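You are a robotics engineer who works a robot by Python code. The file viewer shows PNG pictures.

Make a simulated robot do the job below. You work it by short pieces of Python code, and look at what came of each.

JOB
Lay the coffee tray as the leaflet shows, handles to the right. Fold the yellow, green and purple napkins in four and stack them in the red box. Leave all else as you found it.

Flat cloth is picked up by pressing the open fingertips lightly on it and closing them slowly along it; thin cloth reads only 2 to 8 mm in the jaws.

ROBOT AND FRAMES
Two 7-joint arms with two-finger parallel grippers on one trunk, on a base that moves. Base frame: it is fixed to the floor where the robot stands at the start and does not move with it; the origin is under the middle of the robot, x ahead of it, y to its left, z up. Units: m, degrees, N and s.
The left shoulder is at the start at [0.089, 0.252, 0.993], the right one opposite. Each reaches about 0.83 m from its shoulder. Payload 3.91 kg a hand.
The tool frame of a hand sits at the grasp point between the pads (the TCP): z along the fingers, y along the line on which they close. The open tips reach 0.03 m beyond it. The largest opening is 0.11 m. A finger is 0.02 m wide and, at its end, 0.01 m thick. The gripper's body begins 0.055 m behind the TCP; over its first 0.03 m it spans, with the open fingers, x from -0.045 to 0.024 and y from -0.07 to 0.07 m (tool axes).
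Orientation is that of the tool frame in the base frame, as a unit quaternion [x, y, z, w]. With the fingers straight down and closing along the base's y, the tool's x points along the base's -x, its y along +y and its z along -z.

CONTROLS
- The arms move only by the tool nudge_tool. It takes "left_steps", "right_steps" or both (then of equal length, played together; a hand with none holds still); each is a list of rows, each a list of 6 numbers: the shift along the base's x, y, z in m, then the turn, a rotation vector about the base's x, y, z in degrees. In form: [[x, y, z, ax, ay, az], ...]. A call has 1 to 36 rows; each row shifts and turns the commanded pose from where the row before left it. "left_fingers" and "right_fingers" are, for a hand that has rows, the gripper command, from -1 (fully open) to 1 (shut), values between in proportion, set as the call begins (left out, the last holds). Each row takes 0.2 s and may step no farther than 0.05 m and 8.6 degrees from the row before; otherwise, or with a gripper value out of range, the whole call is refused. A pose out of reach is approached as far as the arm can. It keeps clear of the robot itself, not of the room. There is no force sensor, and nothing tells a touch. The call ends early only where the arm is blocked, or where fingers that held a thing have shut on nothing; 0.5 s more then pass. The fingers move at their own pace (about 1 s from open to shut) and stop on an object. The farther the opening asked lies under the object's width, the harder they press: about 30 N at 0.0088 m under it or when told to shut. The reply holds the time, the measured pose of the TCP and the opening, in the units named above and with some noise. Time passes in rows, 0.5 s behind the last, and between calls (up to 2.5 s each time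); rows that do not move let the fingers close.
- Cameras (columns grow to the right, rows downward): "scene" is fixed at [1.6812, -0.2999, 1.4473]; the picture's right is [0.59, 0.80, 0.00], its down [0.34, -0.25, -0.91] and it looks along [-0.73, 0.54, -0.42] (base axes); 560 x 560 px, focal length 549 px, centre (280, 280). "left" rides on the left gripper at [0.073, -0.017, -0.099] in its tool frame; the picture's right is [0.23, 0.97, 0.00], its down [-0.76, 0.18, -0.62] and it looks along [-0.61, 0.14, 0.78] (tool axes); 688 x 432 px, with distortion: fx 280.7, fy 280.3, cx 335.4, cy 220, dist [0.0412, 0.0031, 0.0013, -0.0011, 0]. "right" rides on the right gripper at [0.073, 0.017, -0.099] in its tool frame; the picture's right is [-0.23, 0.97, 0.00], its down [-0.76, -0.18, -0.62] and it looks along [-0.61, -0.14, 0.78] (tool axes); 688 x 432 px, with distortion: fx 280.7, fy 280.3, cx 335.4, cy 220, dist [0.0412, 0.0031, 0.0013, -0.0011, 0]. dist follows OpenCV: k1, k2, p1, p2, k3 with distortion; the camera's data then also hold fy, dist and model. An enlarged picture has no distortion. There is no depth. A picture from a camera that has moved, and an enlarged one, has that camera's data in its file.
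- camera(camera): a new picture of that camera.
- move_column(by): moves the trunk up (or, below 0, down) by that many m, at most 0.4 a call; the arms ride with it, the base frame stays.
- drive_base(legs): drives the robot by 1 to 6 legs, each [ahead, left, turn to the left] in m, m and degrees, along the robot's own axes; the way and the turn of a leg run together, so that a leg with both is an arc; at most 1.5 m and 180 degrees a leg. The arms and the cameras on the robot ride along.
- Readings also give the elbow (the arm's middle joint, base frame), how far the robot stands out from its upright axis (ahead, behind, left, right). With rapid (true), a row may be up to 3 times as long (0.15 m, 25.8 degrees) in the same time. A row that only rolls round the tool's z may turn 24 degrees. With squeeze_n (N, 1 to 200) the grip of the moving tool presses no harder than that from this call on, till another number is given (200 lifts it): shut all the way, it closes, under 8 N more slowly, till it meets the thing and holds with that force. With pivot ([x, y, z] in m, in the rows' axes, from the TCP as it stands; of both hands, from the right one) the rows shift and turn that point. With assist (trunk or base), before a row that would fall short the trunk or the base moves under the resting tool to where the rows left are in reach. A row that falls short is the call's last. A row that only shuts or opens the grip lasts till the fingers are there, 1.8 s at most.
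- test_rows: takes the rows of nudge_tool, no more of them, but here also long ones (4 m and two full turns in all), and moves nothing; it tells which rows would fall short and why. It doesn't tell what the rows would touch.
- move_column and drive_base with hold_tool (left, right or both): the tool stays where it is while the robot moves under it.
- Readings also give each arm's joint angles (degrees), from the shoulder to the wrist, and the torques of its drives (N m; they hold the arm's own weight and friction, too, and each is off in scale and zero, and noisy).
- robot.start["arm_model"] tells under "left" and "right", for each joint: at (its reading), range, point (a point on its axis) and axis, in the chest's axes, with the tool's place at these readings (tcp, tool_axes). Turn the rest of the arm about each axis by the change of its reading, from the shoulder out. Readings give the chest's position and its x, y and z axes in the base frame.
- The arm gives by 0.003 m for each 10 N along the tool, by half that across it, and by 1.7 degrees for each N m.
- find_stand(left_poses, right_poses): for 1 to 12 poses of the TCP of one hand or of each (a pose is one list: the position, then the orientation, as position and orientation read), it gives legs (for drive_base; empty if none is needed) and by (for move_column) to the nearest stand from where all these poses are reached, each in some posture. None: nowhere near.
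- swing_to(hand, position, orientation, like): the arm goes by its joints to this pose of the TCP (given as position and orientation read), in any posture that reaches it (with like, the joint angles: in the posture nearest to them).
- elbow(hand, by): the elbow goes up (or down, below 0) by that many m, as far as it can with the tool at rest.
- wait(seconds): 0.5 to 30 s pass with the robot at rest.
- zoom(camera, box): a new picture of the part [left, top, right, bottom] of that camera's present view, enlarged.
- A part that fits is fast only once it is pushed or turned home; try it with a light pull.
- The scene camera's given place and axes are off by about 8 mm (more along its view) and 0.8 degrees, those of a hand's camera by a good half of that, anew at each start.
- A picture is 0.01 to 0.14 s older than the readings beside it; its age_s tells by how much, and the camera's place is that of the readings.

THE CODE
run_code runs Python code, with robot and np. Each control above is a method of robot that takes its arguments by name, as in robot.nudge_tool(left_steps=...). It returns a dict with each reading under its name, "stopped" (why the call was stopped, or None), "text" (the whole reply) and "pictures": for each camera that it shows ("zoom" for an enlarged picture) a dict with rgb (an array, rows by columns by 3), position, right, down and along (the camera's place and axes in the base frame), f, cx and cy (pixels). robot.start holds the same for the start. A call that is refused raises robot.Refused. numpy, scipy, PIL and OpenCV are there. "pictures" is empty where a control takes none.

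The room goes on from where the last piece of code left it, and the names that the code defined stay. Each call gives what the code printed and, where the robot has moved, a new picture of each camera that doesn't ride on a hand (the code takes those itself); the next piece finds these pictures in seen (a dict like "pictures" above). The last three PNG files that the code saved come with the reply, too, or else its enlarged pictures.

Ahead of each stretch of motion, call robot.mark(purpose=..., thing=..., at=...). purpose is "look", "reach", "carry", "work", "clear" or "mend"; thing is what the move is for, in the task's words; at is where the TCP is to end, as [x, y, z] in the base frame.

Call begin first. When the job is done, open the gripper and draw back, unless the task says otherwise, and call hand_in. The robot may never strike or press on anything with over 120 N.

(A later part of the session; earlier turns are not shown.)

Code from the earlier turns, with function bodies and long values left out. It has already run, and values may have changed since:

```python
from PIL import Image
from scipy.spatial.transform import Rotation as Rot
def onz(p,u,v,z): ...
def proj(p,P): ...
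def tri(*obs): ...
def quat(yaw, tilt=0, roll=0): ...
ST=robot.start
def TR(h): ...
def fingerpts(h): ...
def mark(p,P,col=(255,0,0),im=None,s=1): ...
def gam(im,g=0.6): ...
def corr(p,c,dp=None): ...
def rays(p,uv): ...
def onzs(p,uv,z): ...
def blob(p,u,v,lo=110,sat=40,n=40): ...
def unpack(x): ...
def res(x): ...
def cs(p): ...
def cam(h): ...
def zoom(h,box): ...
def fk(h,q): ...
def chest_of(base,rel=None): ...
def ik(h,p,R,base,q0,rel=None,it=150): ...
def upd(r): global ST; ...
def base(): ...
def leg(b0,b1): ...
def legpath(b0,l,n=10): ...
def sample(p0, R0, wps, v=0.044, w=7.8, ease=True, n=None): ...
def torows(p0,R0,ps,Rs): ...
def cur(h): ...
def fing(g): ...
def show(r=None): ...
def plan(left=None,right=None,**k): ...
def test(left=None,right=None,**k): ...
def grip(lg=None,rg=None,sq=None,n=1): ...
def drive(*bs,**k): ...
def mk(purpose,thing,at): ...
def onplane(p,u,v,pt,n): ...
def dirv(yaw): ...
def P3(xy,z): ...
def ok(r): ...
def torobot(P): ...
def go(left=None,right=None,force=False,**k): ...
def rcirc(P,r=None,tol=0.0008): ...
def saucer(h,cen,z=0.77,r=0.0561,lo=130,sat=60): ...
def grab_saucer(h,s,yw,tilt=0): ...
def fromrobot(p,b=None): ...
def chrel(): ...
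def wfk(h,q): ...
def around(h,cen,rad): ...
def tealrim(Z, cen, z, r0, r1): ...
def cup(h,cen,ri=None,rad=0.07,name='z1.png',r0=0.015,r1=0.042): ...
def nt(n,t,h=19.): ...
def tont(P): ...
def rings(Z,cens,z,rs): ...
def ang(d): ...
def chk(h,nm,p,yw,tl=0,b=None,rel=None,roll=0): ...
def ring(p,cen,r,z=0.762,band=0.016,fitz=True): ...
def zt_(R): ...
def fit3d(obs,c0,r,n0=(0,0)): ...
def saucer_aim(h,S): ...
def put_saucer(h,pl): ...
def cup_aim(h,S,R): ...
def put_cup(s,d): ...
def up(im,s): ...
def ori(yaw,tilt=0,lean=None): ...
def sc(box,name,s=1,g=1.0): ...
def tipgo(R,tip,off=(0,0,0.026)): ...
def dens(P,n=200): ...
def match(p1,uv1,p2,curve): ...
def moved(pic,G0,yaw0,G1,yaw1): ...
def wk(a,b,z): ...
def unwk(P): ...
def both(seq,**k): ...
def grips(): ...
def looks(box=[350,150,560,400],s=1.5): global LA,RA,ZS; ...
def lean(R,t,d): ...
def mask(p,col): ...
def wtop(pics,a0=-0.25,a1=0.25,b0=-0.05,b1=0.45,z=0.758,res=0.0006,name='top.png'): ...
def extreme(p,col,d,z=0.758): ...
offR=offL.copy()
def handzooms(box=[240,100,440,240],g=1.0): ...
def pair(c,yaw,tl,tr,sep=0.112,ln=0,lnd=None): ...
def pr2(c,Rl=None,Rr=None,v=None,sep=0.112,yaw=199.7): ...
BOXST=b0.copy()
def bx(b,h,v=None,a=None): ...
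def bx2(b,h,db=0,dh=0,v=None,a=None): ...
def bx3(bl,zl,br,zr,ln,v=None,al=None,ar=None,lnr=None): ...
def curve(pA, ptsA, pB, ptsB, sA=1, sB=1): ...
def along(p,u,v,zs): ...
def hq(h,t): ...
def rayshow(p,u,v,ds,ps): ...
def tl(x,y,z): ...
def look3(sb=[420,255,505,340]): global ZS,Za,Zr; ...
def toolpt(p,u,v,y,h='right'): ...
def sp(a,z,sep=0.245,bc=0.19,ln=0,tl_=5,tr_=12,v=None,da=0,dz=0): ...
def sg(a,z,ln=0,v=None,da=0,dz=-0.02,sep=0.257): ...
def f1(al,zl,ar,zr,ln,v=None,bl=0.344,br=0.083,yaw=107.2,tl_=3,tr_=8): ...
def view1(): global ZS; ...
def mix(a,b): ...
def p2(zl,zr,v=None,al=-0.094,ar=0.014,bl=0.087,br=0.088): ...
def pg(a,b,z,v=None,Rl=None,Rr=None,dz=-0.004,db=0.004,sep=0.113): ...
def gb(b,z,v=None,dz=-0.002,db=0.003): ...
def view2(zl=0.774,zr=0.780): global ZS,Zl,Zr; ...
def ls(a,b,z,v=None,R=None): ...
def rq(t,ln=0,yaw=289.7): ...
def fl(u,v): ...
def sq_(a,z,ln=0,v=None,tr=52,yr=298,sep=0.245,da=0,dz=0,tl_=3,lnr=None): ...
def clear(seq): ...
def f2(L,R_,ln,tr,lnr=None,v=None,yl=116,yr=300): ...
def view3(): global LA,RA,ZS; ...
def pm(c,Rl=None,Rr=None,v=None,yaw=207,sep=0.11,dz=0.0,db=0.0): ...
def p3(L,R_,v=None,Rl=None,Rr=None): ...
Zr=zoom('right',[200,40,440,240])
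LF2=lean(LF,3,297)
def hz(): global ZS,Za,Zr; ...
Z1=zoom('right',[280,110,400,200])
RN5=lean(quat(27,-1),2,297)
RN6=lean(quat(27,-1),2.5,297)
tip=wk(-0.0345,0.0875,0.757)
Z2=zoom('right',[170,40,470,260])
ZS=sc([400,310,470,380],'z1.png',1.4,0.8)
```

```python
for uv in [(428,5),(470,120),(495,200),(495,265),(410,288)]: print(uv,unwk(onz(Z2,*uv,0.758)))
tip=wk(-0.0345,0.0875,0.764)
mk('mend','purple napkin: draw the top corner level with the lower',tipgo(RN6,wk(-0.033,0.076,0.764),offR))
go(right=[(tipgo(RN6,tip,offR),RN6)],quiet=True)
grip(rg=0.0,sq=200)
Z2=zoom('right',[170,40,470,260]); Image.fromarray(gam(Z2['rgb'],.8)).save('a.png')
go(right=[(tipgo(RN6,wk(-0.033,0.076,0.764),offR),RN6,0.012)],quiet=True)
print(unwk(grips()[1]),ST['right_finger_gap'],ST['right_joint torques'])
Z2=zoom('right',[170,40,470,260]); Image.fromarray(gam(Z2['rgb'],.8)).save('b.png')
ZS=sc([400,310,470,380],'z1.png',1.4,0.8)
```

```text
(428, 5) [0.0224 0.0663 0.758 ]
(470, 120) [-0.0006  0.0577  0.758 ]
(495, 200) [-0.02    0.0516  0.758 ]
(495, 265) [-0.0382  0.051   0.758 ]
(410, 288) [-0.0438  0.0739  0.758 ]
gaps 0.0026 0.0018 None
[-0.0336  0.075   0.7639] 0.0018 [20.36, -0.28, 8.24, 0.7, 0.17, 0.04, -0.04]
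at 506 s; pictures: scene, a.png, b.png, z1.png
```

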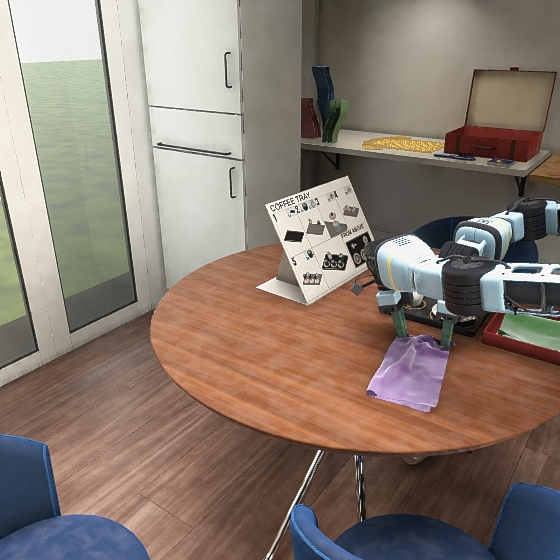

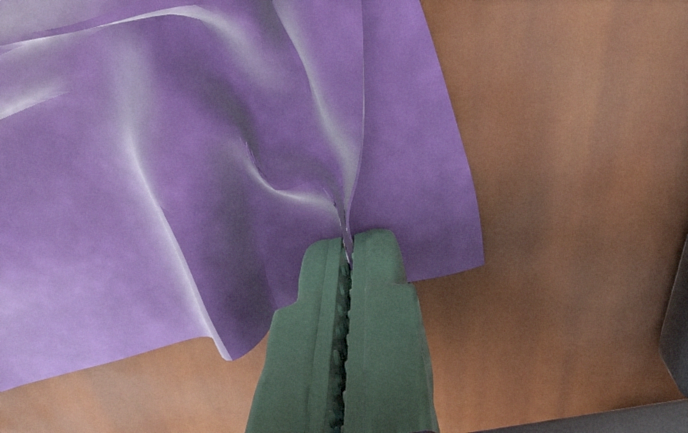

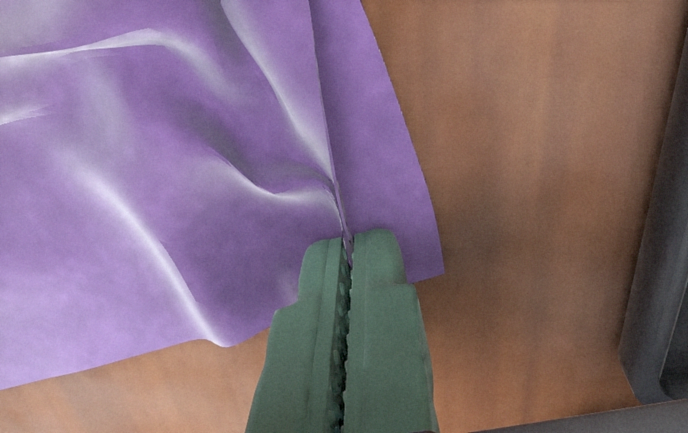

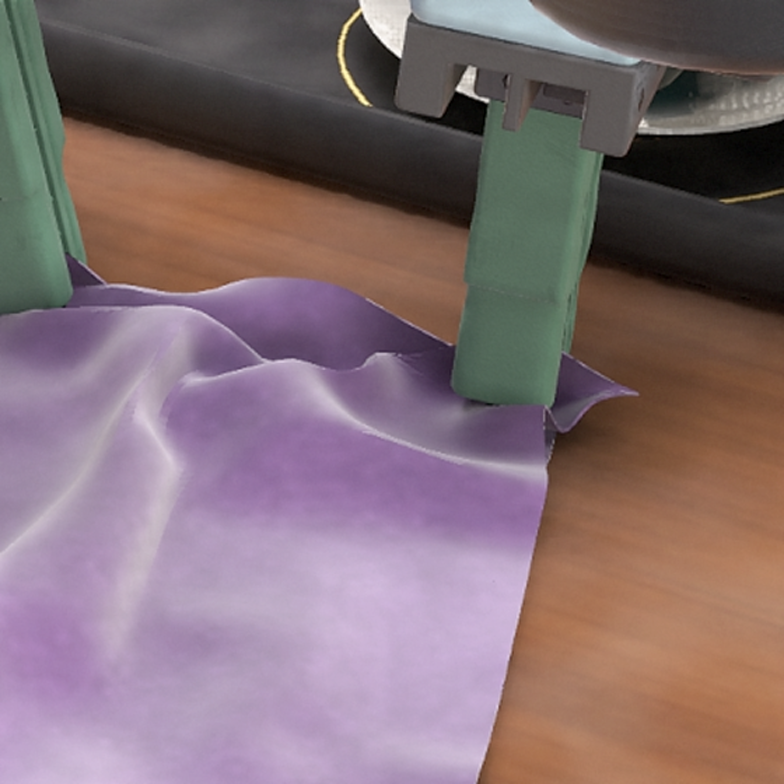

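```python
RN7=lean(quat(27,-1),3,297)
tip=wk(-0.0315,0.0715,0.7555)
mk('mend','purple napkin: pinch both layers',tipgo(RN7,tip,offR))
go(right=[(tipgo(RN7,wk(-0.0315,0.0715,0.764),offR),RN7,0.003)],rg=0.024,quiet=True)
go(right=[(tipgo(RN7,tip,offR),RN7,0.006)],quiet=True)
print(unwk(grips()[1]),ST['right_finger_gap'],ST['right_joint torques'])
Z2=zoom('right',[170,40,470,260]); Image.fromarray(gam(Z2['rgb'],.8)).save('b.png')
ZS=sc([400,310,470,380],'z1.png',1.4,0.8)
```

```text
[-0.0328  0.0706  0.7586] 0.0238 [17.44, -0.45, 6.26, -0.28, -0.07, -0.41, -0.07]
at 508 s; pictures: scene, b.png, z1.png
```

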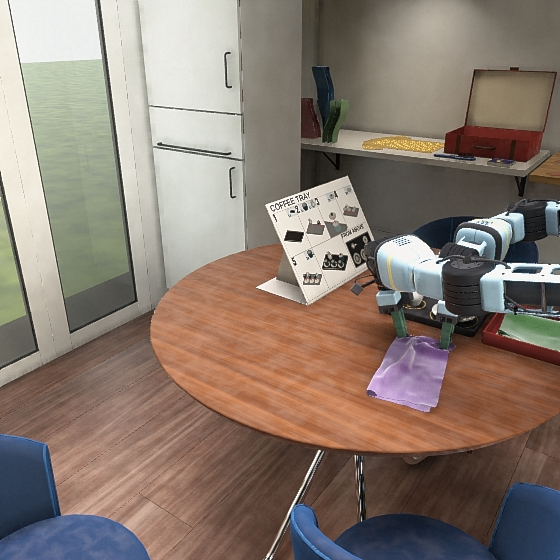

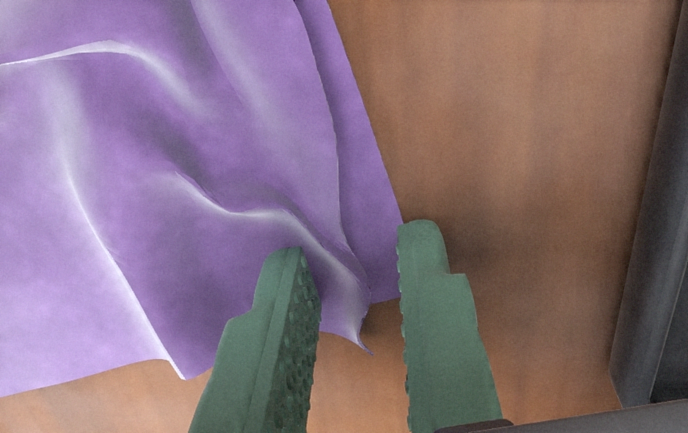

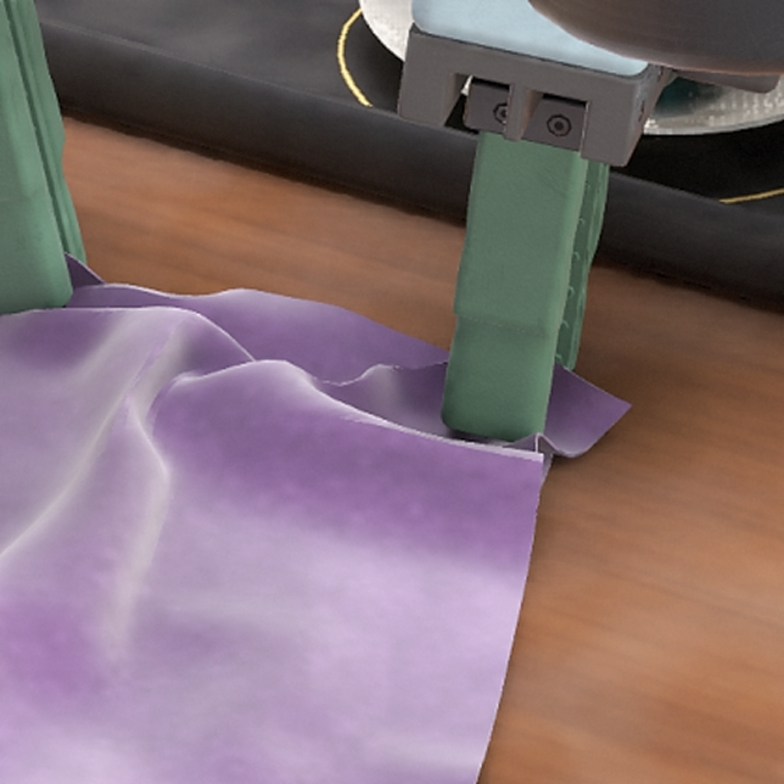

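```python
grip(rg=0.0,sq=7)
Z2=zoom('right',[220,90,420,240]); Image.fromarray(gam(Z2['rgb'],.8)).save('a.png')
grip(rg=0.0,sq=200)
print(unwk(grips()[1]),ST['right_finger_gap'],ST['right_joint torques'])
Z2=zoom('right',[220,90,420,240]); Image.fromarray(gam(Z2['rgb'],.8)).save('b.png')
ZS=sc([400,310,470,380],'z1.png',1.4,0.8)
```

```text
gaps 0.0026 0.0022 None
gaps 0.0026 0.0022 None
[-0.0325  0.071   0.7586] 0.0022 [17.88, 0.44, 6.38, -0.19, -0.02, -0.17, -0.03]
at 510 s; pictures: scene, a.png, b.png, z1.png
```

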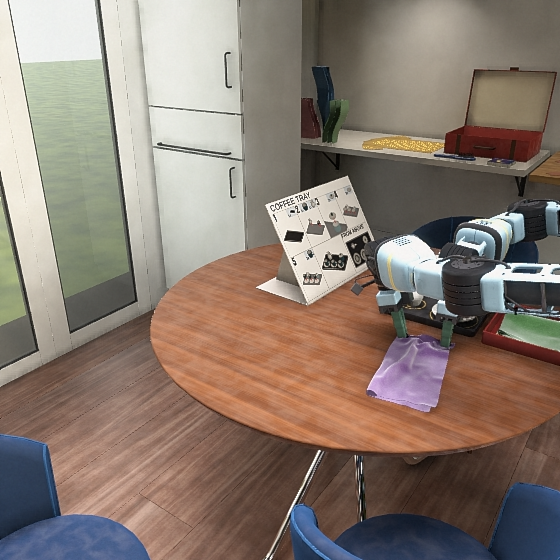

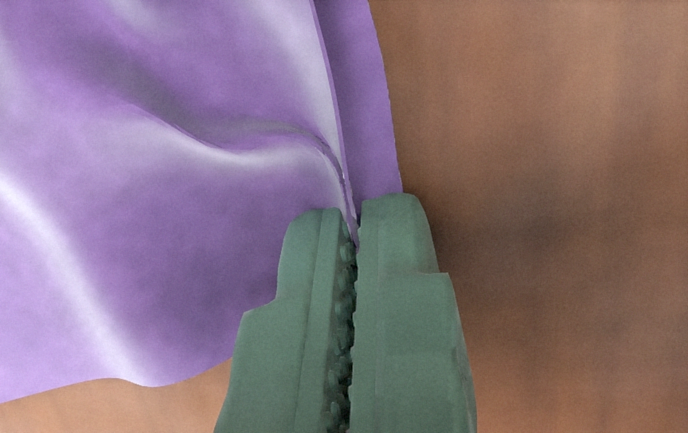

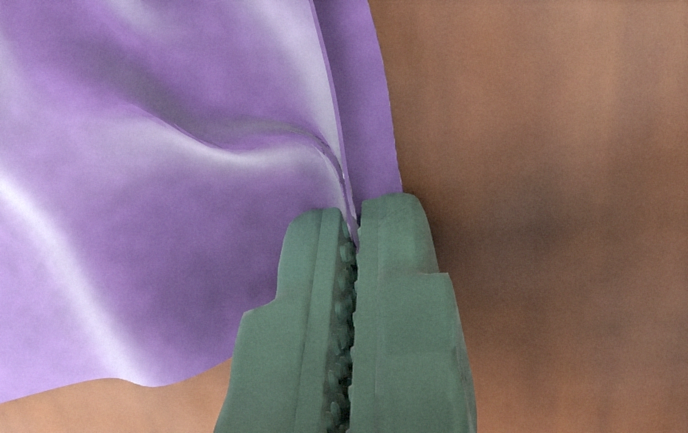

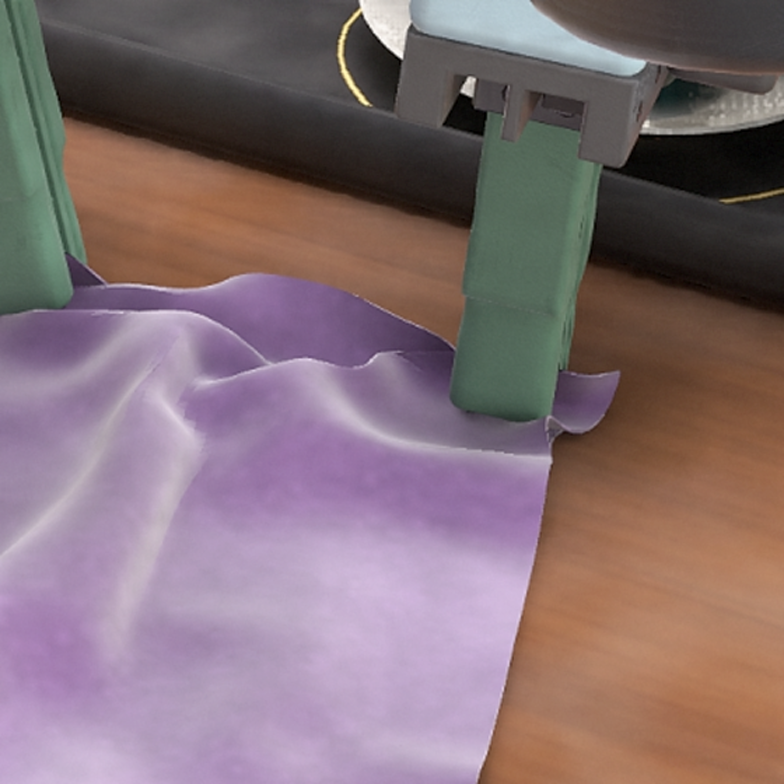

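```python
gl,gr=grips(); print(unwk(gl),unwk(gr))
mk('carry','purple napkin',tipgo(RN7,wk(-0.0345,0.088,0.788),offR))
go(**both([p3((0.0664,0.096,0.785),(-0.0345,0.088,0.788),0.02,LF2,RN7)]),quiet=True)
print([unwk(g) for g in grips()],ST['left_finger_gap'],ST['right_finger_gap'])
hz()
```

```text
[0.0665 0.0867 0.7569] [-0.0325  0.071   0.7586]
[array([0.0657, 0.0969, 0.7858]), array([-0.0353,  0.0877,  0.7875])] 0.0026 0.0021
at 511 s; pictures: scene, l.png, z1.png
```

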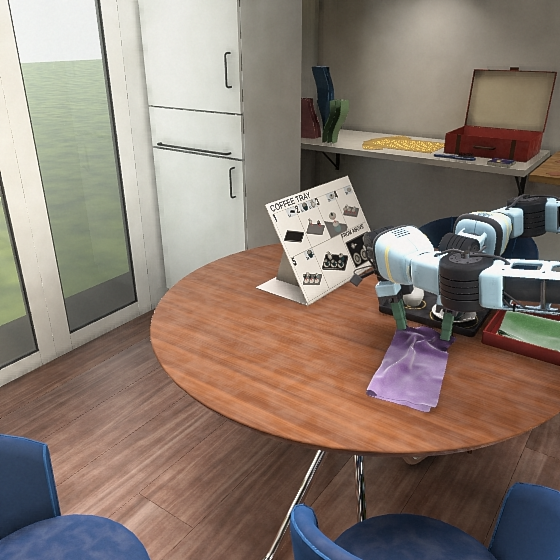

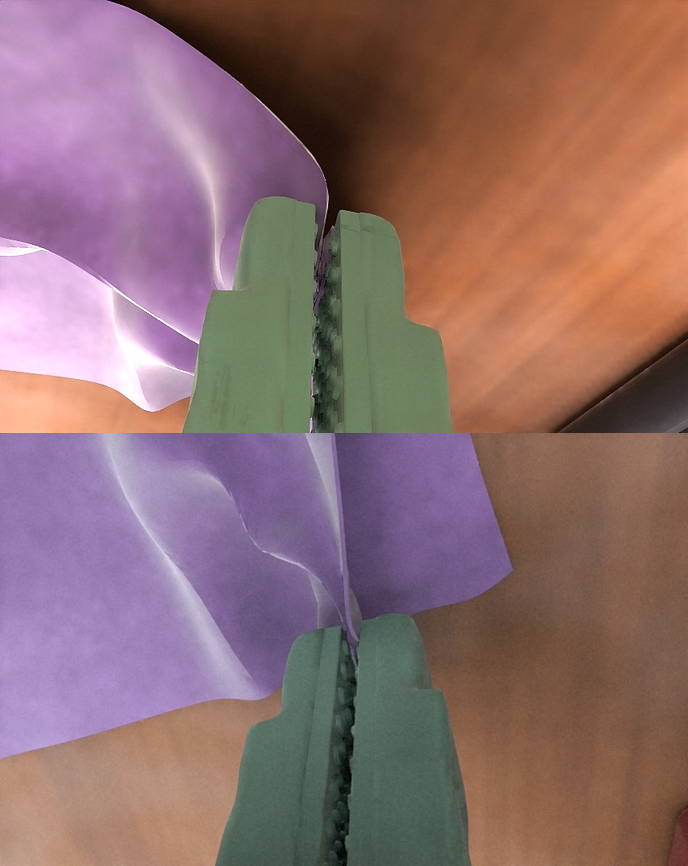

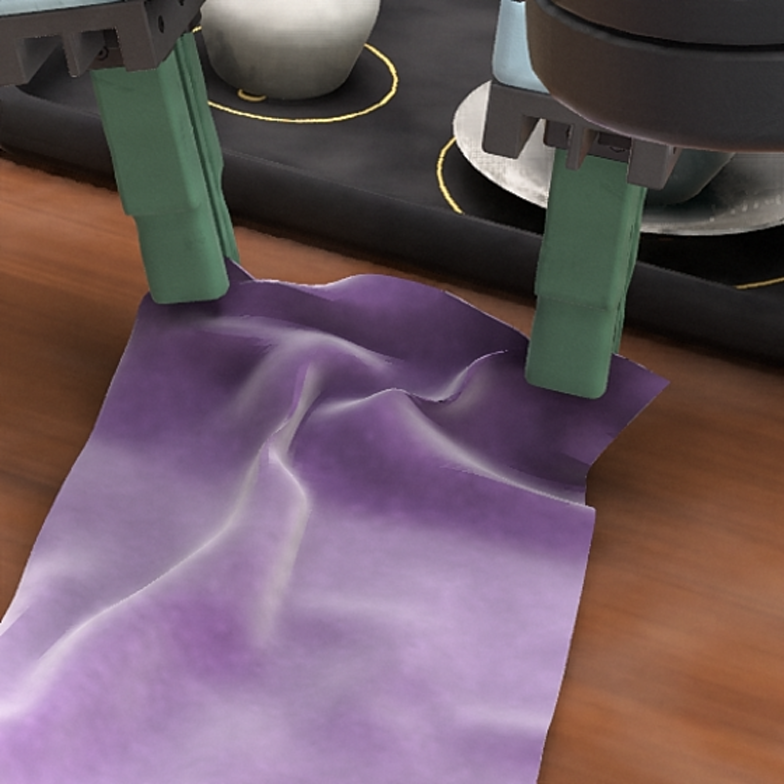

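```python
Zw=zoom('right',[180,0,480,220]); Image.fromarray(up(gam(Zw['rgb'],.8),1.4)).save('a.png')
Zl_=zoom('left',[120,120,400,330]); Image.fromarray(up(gam(Zl_['rgb'],1.2),1.4)).save('b.png')
for uv in [(472,2),(495,80),(512,137),(480,163),(415,178),(270,258),(100,300)]:
    print(uv,unwk(onz(Zr,*uv,0.758)),unwk(onz(Zr,*uv,0.764)))
```

```text
(472, 2) [-0.002   0.0642  0.758 ] [-0.0005  0.0643  0.764 ]
(495, 80) [-0.0176  0.06    0.758 ] [-0.0156  0.0602  0.764 ]
(512, 137) [-0.0303  0.0565  0.758 ] [-0.0278  0.0569  0.764 ]
(480, 163) [-0.0359  0.0635  0.758 ] [-0.0331  0.0637  0.764 ]
(415, 178) [-0.0384  0.0783  0.758 ] [-0.0356  0.0779  0.764 ]
(270, 258) [-0.0572  0.1159  0.758 ] [-0.0537  0.1141  0.764 ]
(100, 300) [-0.067   0.1637  0.758 ] [-0.0631  0.1601  0.764 ]
at 511 s; pictures: a.png, b.png
```

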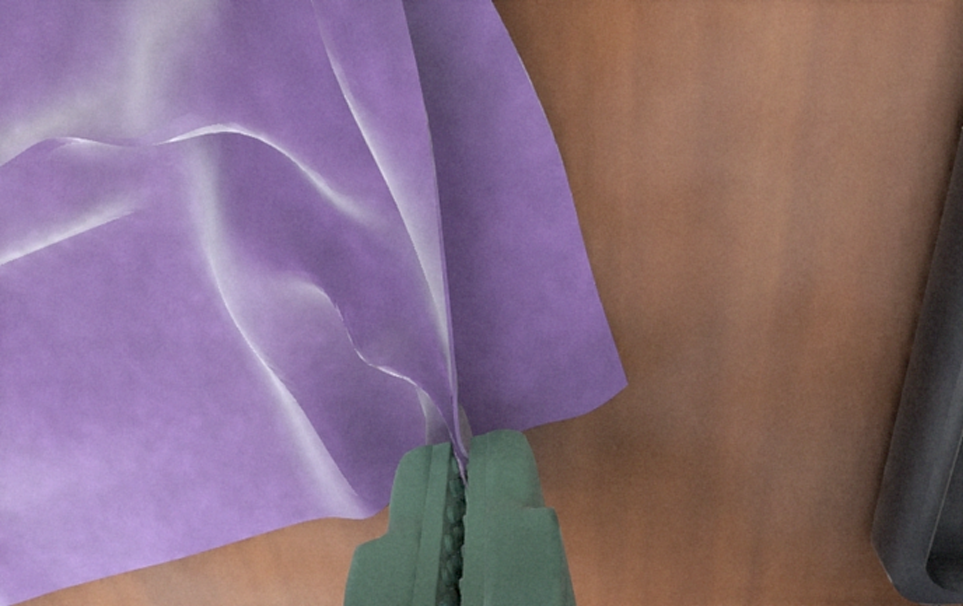

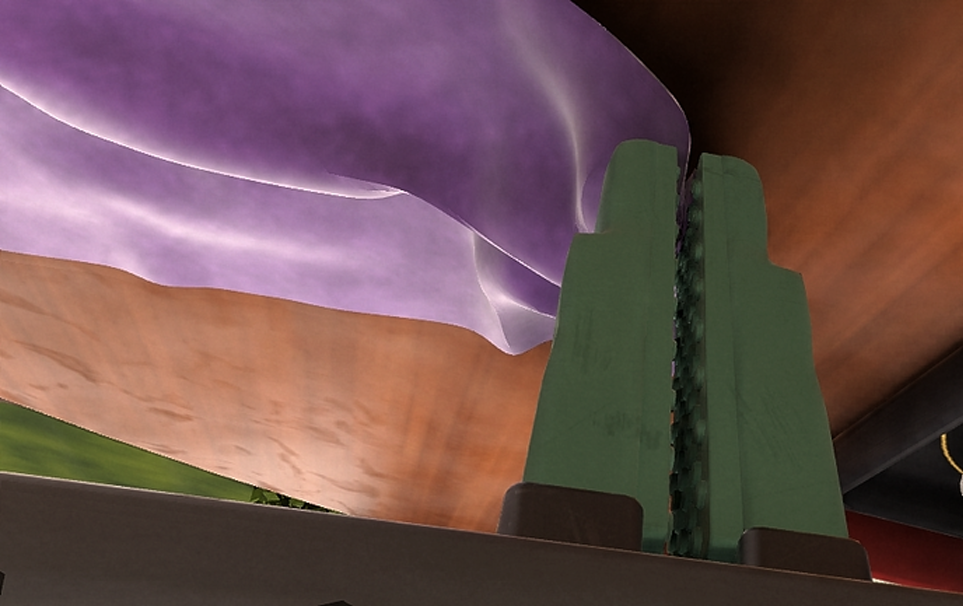

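```python
RN8=lean(quat(30,-1),2,300)
mk('mend','purple napkin: lower layer missed again, grip anew outside its raised edge',tipgo(RN8,wk(-0.021,0.0685,0.7555),offR))
go(right=[(tipgo(RN8,wk(-0.024,0.083,0.765),offR),RN8,0.02)],quiet=True)
Z2=zoom('right',[170,40,470,260]); Image.fromarray(gam(Z2['rgb'],.8)).save('a.png')
go(right=[(tipgo(RN8,wk(-0.021,0.0685,0.764),offR),RN8,0.007)],rg=0.040,quiet=True)
print(unwk(grips()[1]),ST['right_finger_gap'],ST['right_joint torques'])
Z2=zoom('right',[170,40,470,260]); Image.fromarray(gam(Z2['rgb'],.8)).save('b.png')
ZS=sc([400,310,470,380],'z1.png',1.4,0.8)
```

```text
[-0.0217  0.068   0.7641] 0.0402 [20.63, 0.05, 8.09, 0.42, 0.1, -0.01, -0.06]
at 513 s; pictures: scene, a.png, b.png, z1.png
```

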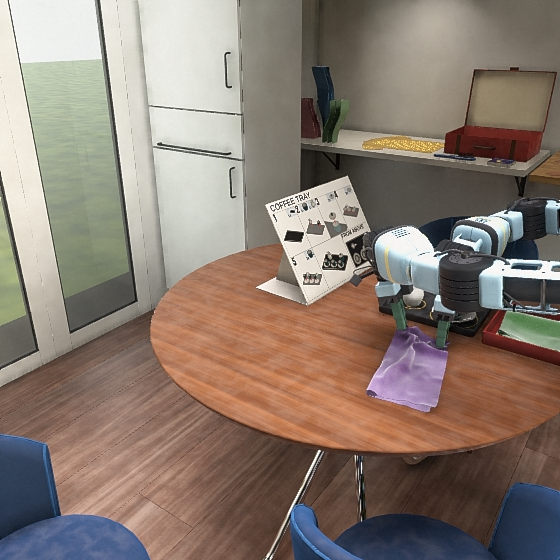

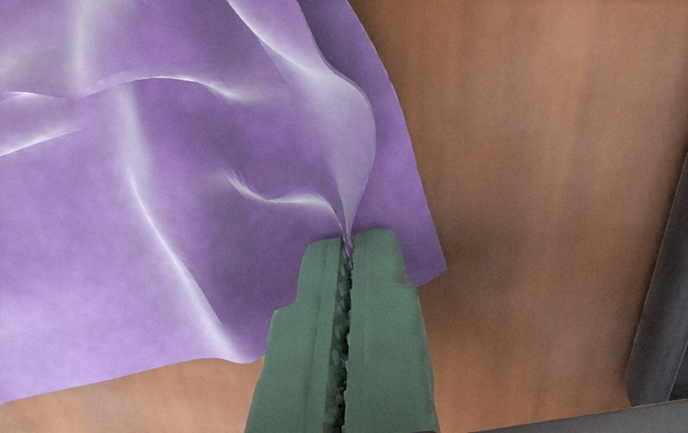

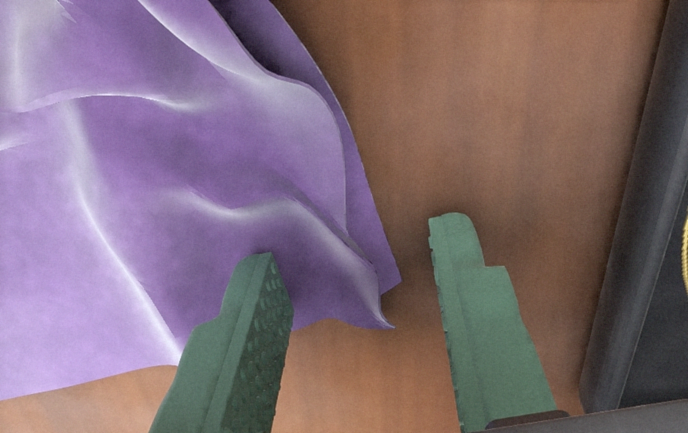

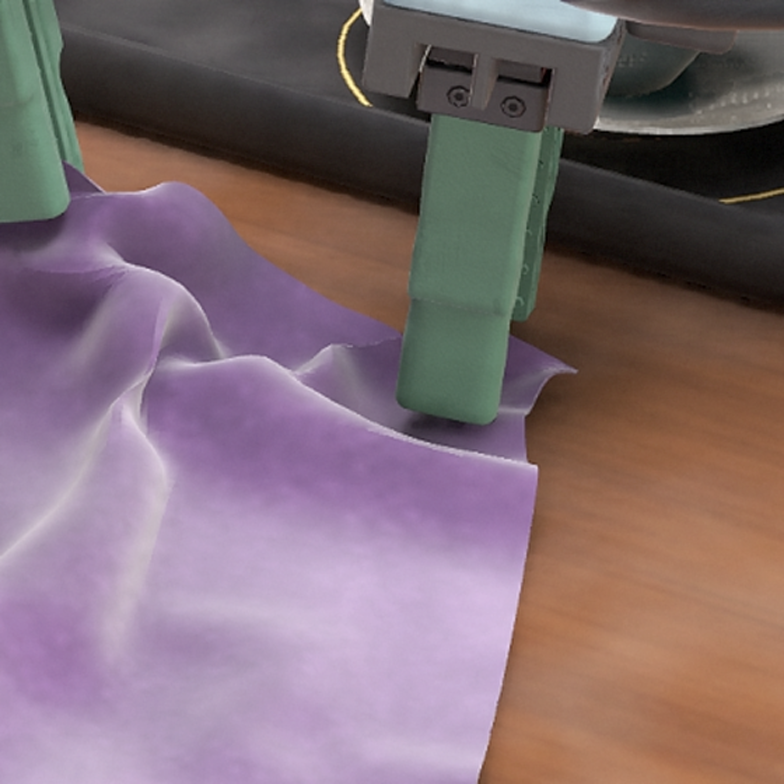

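```python
X,e=tri((Zr,512,137),(Z2,401,282)); print(unwk(X),e)
for uv in [(401,282),(380,230),(352,140),(320,70)]: print(uv,unwk(onz(Z2,*uv,0.758)),unwk(onz(Z2,*uv,0.766)))
tip=wk(-0.020,0.0695,0.7545)
go(right=[(tipgo(RN8,tip,offR),RN8,0.006)],quiet=True)
print(unwk(grips()[1]),ST['right_finger_gap'],ST['right_joint torques'])
Z3=zoom('right',[220,90,420,240]); Image.fromarray(up(gam(Z3['rgb'],.8),1.4)).save('b.png')
ZS=sc([400,310,470,380],'z1.png',1.4,0.8)
```

```text
[-0.0313  0.0563  0.7558] [5.0436991580588075e-05, 5.0436991580478706e-05]
(401, 282) [-0.03    0.0562  0.758 ] [-0.0252  0.0561  0.766 ]
(380, 230) [-0.0139  0.0615  0.758 ] [-0.01   0.061  0.766]
(352, 140) [0.0098 0.0672 0.758 ] [0.0123 0.0665 0.766 ]
(320, 70) [0.0255 0.0733 0.758 ] [0.027  0.0722 0.766 ]
[-0.0213  0.0685  0.7579] 0.0398 [16.34, -0.05, 5.88, 0.12, -0.14, -0.39, -0.07]
at 514 s; pictures: scene, b.png, z1.png
```

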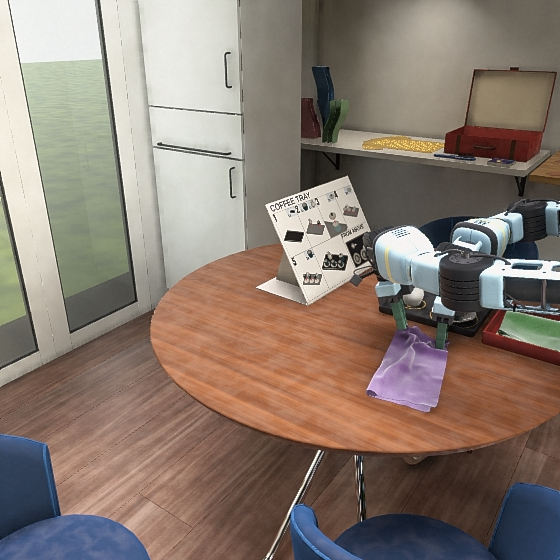

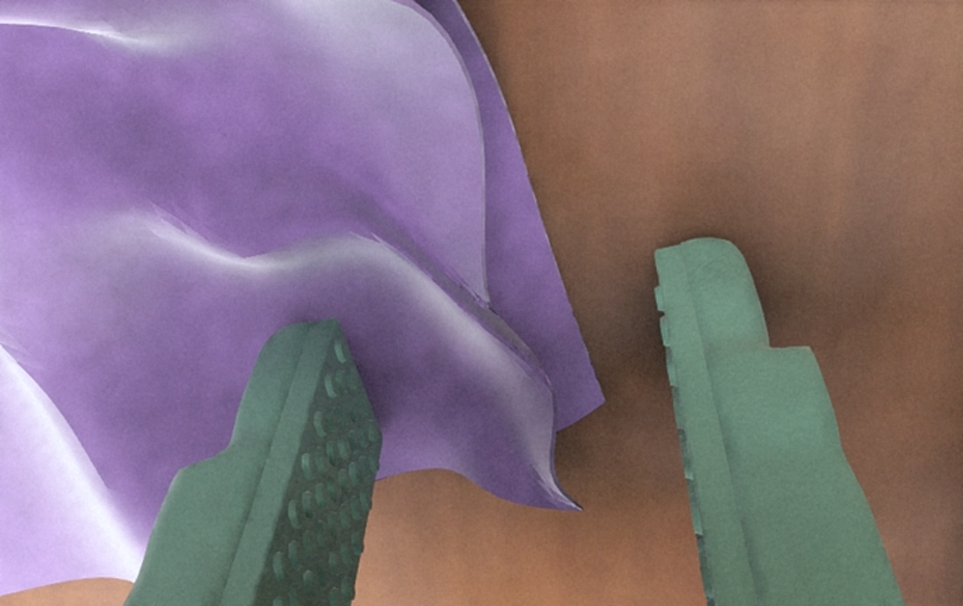

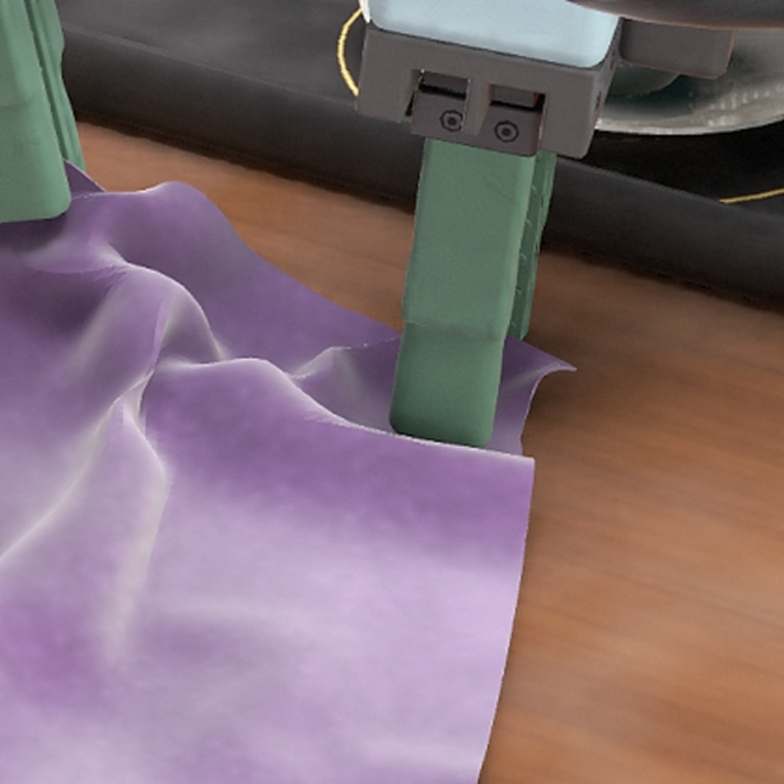

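```python
grip(rg=0.016,sq=200)
print(unwk(grips()[1]),ST['right_finger_gap'],ST['right_joint torques'])
Z3=zoom('right',[260,110,410,220]); Image.fromarray(up(gam(Z3['rgb'],.8),1.4)).save('b.png')
ZS=sc([420,320,470,370],'z1.png',1.4,0.8)
```

```text
gaps 0.0026 0.0163 None
[-0.021   0.0702  0.758 ] 0.0163 [17.28, 1.64, 5.03, -0.48, -0.27, 0.41, -0.07]
at 515 s; pictures: scene, b.png, z1.png
```

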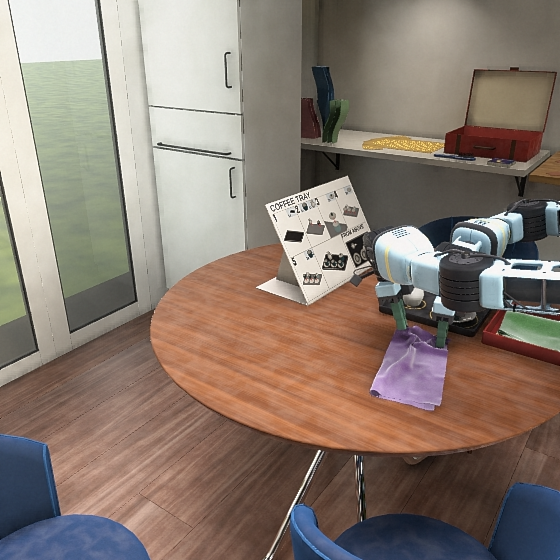

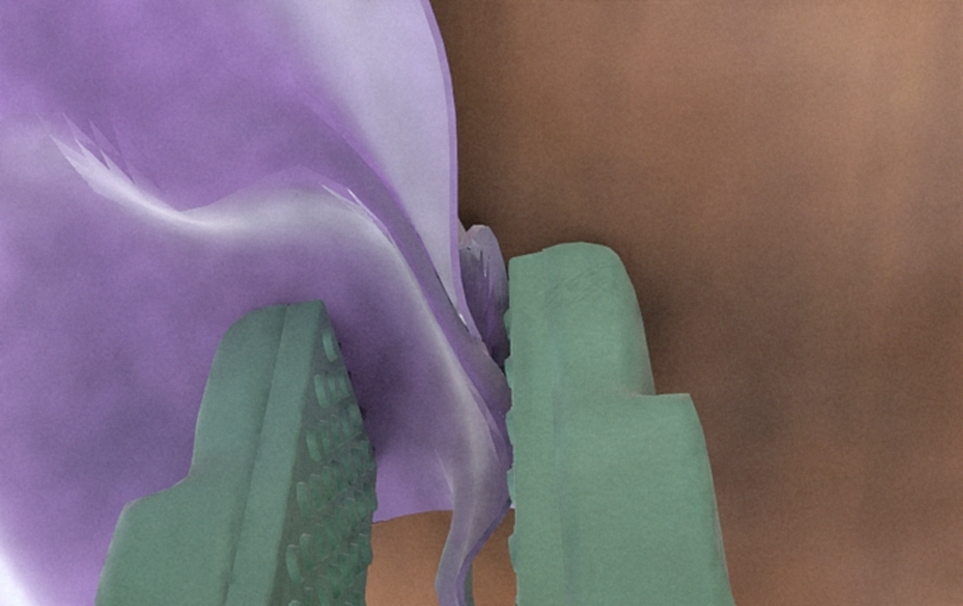

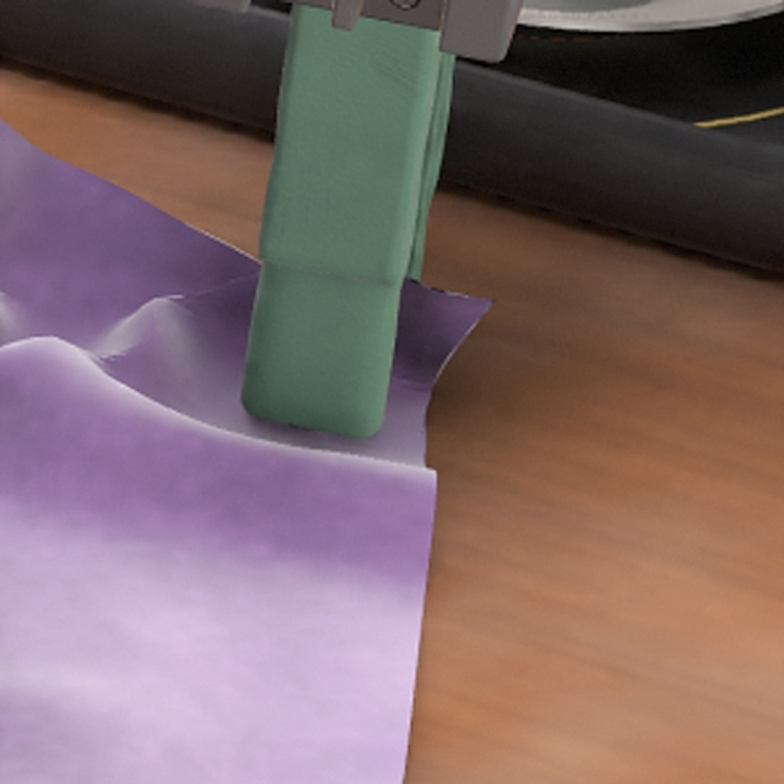

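```python
grip(rg=0.0,sq=200)
Z3=zoom('right',[260,110,410,220]); Image.fromarray(up(gam(Z3['rgb'],.8),1.2)).save('b.png')
mk('carry','purple napkin',tipgo(RN7,wk(-0.033,0.088,0.792),offR))
go(right=[(tipgo(RN7,wk(-0.031,0.085,0.790),offR),RN7,0.02)],quiet=True)
print([unwk(g) for g in grips()],ST['left_finger_gap'],ST['right_finger_gap'])
hz()
```

```text
gaps 0.0026 0.0078 None
[array([0.0653, 0.0972, 0.7857]), array([-0.0311,  0.0842,  0.7897])] 0.0026 0.0026
at 521 s; pictures: scene, b.png, l.png, z1.png
```

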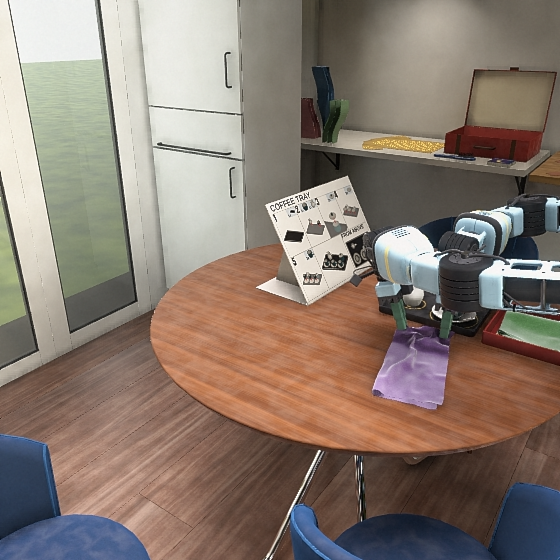

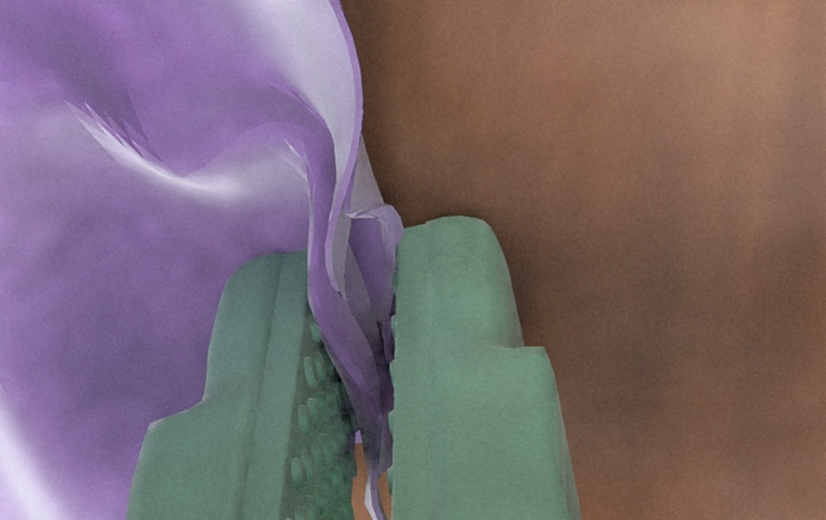

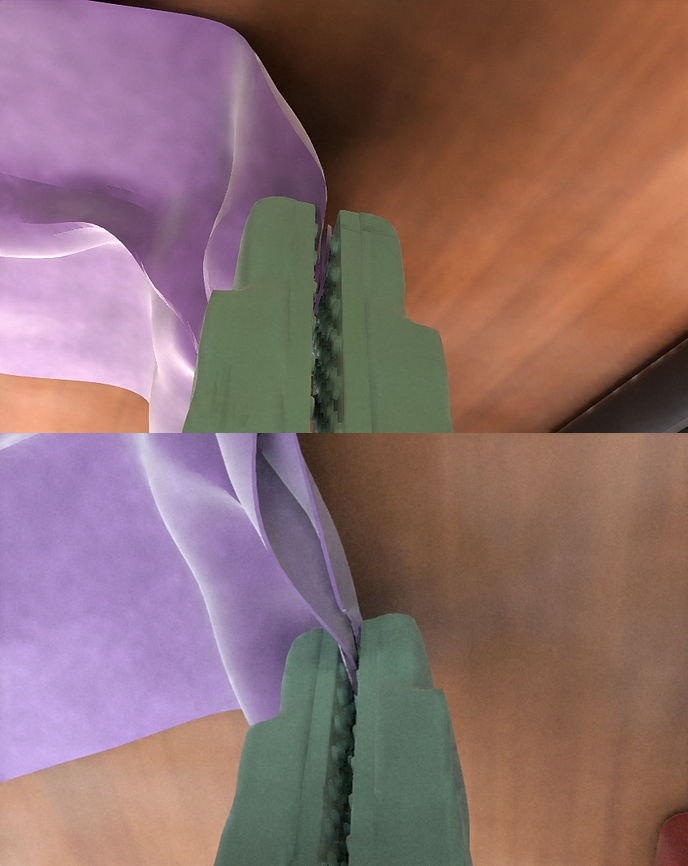

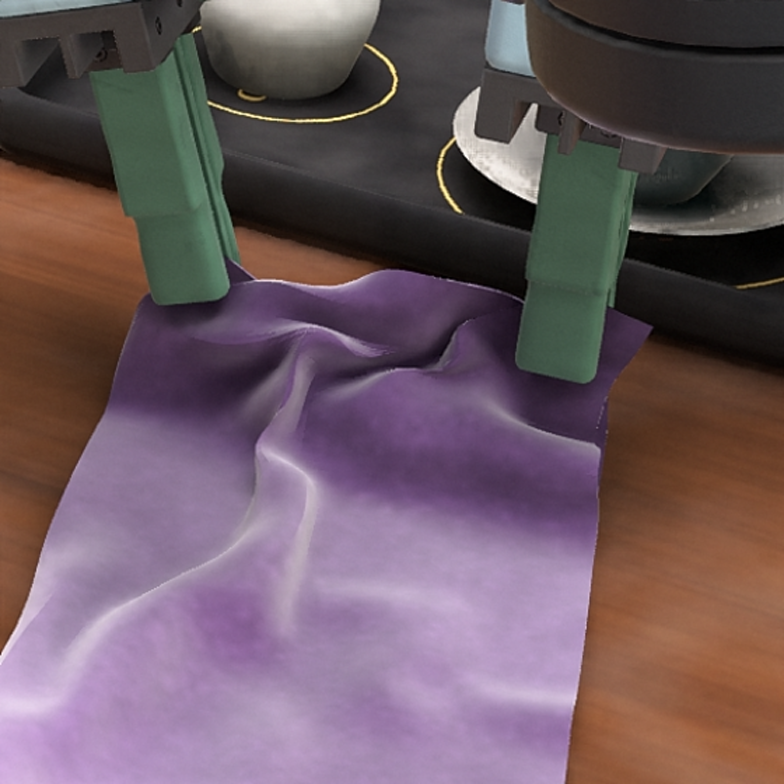

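```python
b0=base(); print(b0,BOXST)
def after(P,b0,b1):
    R=Rot.from_euler('z',b1[2]-b0[2],degrees=True); return np.array([b1[0],b1[1],0])+R.apply(np.array(P)-np.array([b0[0],b0[1],0]))
tgt=after(wk(-0.204,0.055,1.085),BOXST,b0); print(unwk(tgt))
Lb0=quat(15,15); Rb0=quat(15,-8)
seq=[pm(wk(0.005,0.115,0.85),quat(24,18),quat(24,-3),0.03,yaw=203,sep=0.102,dz=-0.004,db=0.0),
     pm(wk(-0.03,0.125,0.94),quat(20,16),quat(20,-6),0.03,yaw=199,sep=0.103,dz=-0.004,db=-0.002),
     pm(wk(-0.065,0.11,1.02),quat(16,15),quat(16,-8),0.022,yaw=196,sep=0.103,dz=-0.004,db=-0.004),
     pm(tgt,Lb0,Rb0,0.018,yaw=195,sep=0.103,dz=-0.004,db=-0.004)]
out,end,n=plan(**both(seq)); print(n); r=robot.test_rows(**out); print(r['text'])
```

```text
[   1.4276    0.9119 -160.3   ] [   1.5192    1.0186 -156.6   ]
[-0.0751  0.0964  1.085 ]
15
every row is in reach
at 521 s; pictures: scene
```

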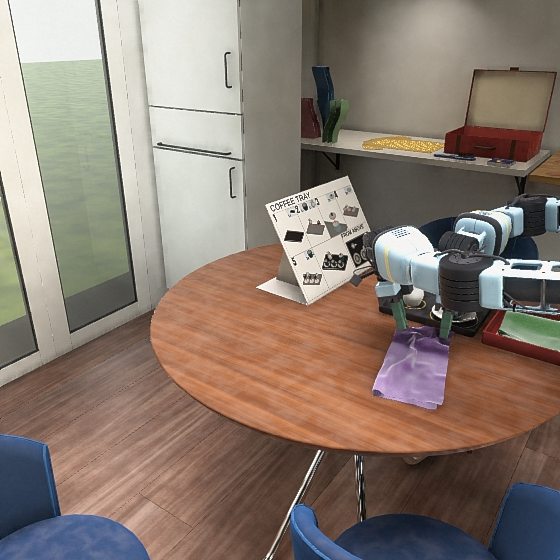

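```python
mk('carry','purple napkin',tipgo(Rb0,tgt-dirv(195)*0.0515,offR))
go(**both(seq))
print([unwk(g) for g in grips()],ST['left_finger_gap'],ST['right_finger_gap'])
Za=zoom('left',[140,40,540,300]); Zr=zoom('right',[120,20,520,280]); Image.fromarray(np.vstack([gam(Za['rgb'],1.0),gam(Zr['rgb'],.8)])).save('l.png')
ZS=sc([400,180,560,340],'z1.png',1.4,0.9)
```

```text
t 524.7 stopped None base [1.4276, 0.9118, -160.3] chest [1.3727, 0.8949, 1.0887]
  left [0.9861, 0.6672, 1.111] yaw 15.2 tilt 15.2 gap 0.0026 q [147.8, 17.2, -93.3, 74.1, 126.3, -110.0, -122.3] elb [1.187, 0.488, 1.223]
  right [1.0969, 0.6948, 1.1143] yaw 14.7 tilt 7.7 gap 0.0026 q [147.8, -3.7, -77.3, 87.6, -71.3, 102.2, 100.0] elb [1.0141, 0.9822, 1.2319]
[array([-0.025 ,  0.0895,  1.082 ]), array([-0.1268,  0.0998,  1.0846])] 0.0026 0.0026
at 525 s; pictures: scene, l.png, z1.png
```

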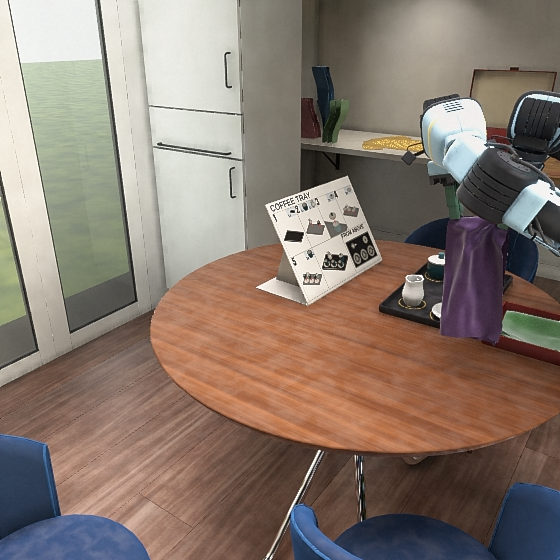

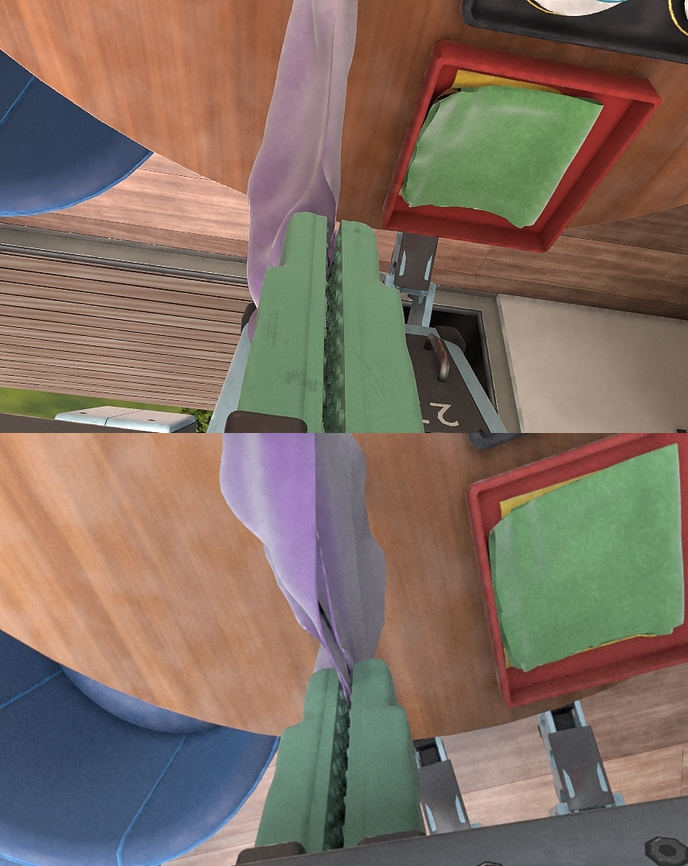

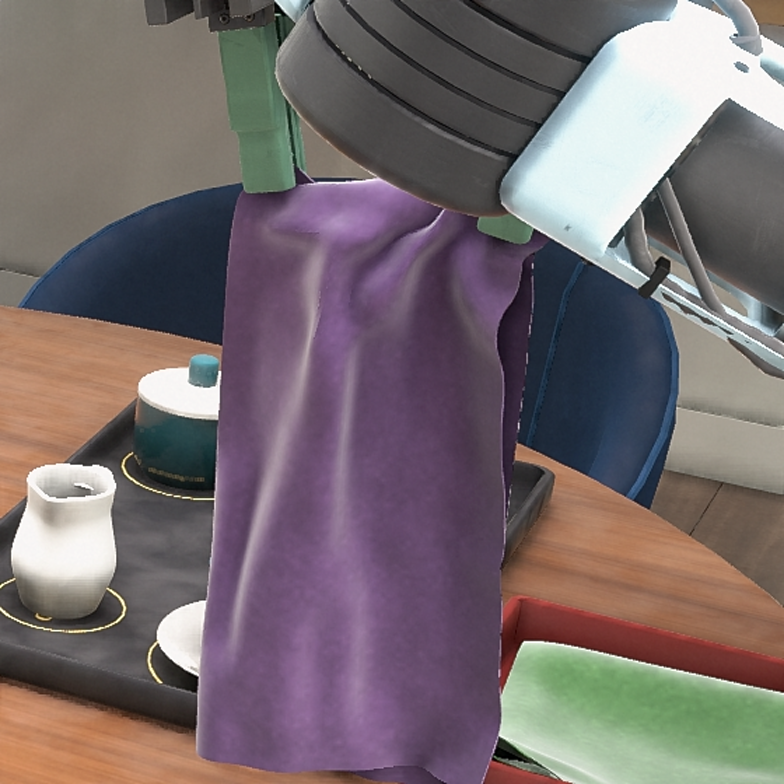

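```python
ZS=sc([410,200,560,360],'z1.png',1.4,0.8)
print(ZS['rgb'].shape)
gl,gr=grips(); print(proj(ZS,np.array([gl,gr]))*1.4)
```

```text
(560, 560, 3)
[[287.7285  93.2472]
 [525.6207 136.1551]]
at 525 s; pictures: z1.png
```

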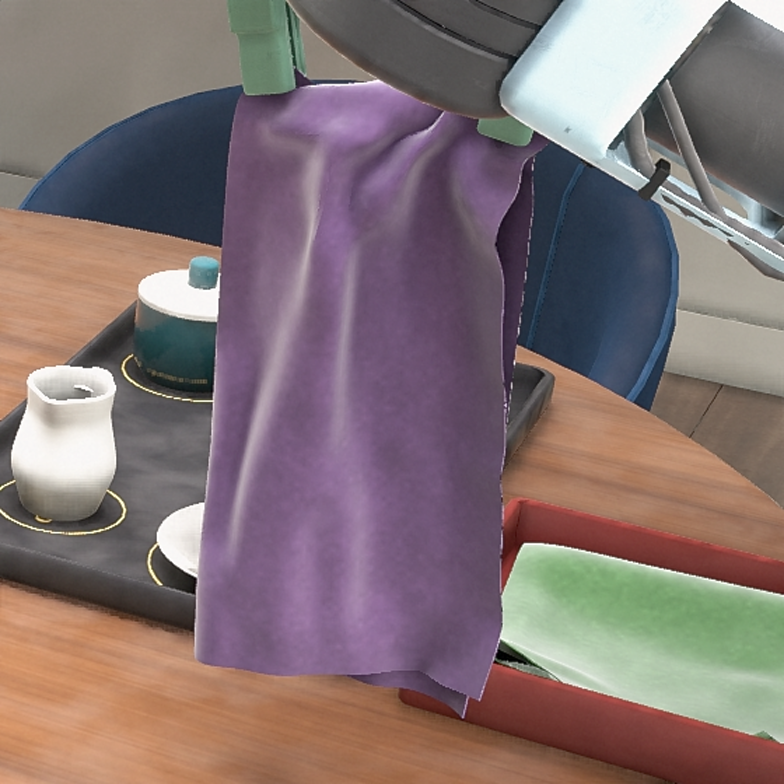

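```python
n_=dirv(285)
for nm,uv in [('tipL',(272,92)),('tipR',(508,141)),('spine top',(240,95)),('spine bot',(198,660)),('mid',(350,676)),('T corner',(482,699)),('L corner',(464,716)),('open mid',(502,560))]:
    print(nm,unwk(onplane(ZS,uv[0]/1.4,uv[1]/1.4,gl,n_)))
```

```text
tipL [-0.018   0.0889  1.0812]
tipR [-0.1198  0.0973  1.0804]
spine top [-0.0039  0.0878  1.077 ]
spine bot [-0.019   0.089   0.7955]
mid [-0.091   0.0949  0.813 ]
T corner [-0.15    0.0998  0.8227]
L corner [-0.1437  0.0993  0.8114]
open mid [-0.1476  0.0996  0.8925]
at 525 s; pictures: none, as the robot has not moved
```

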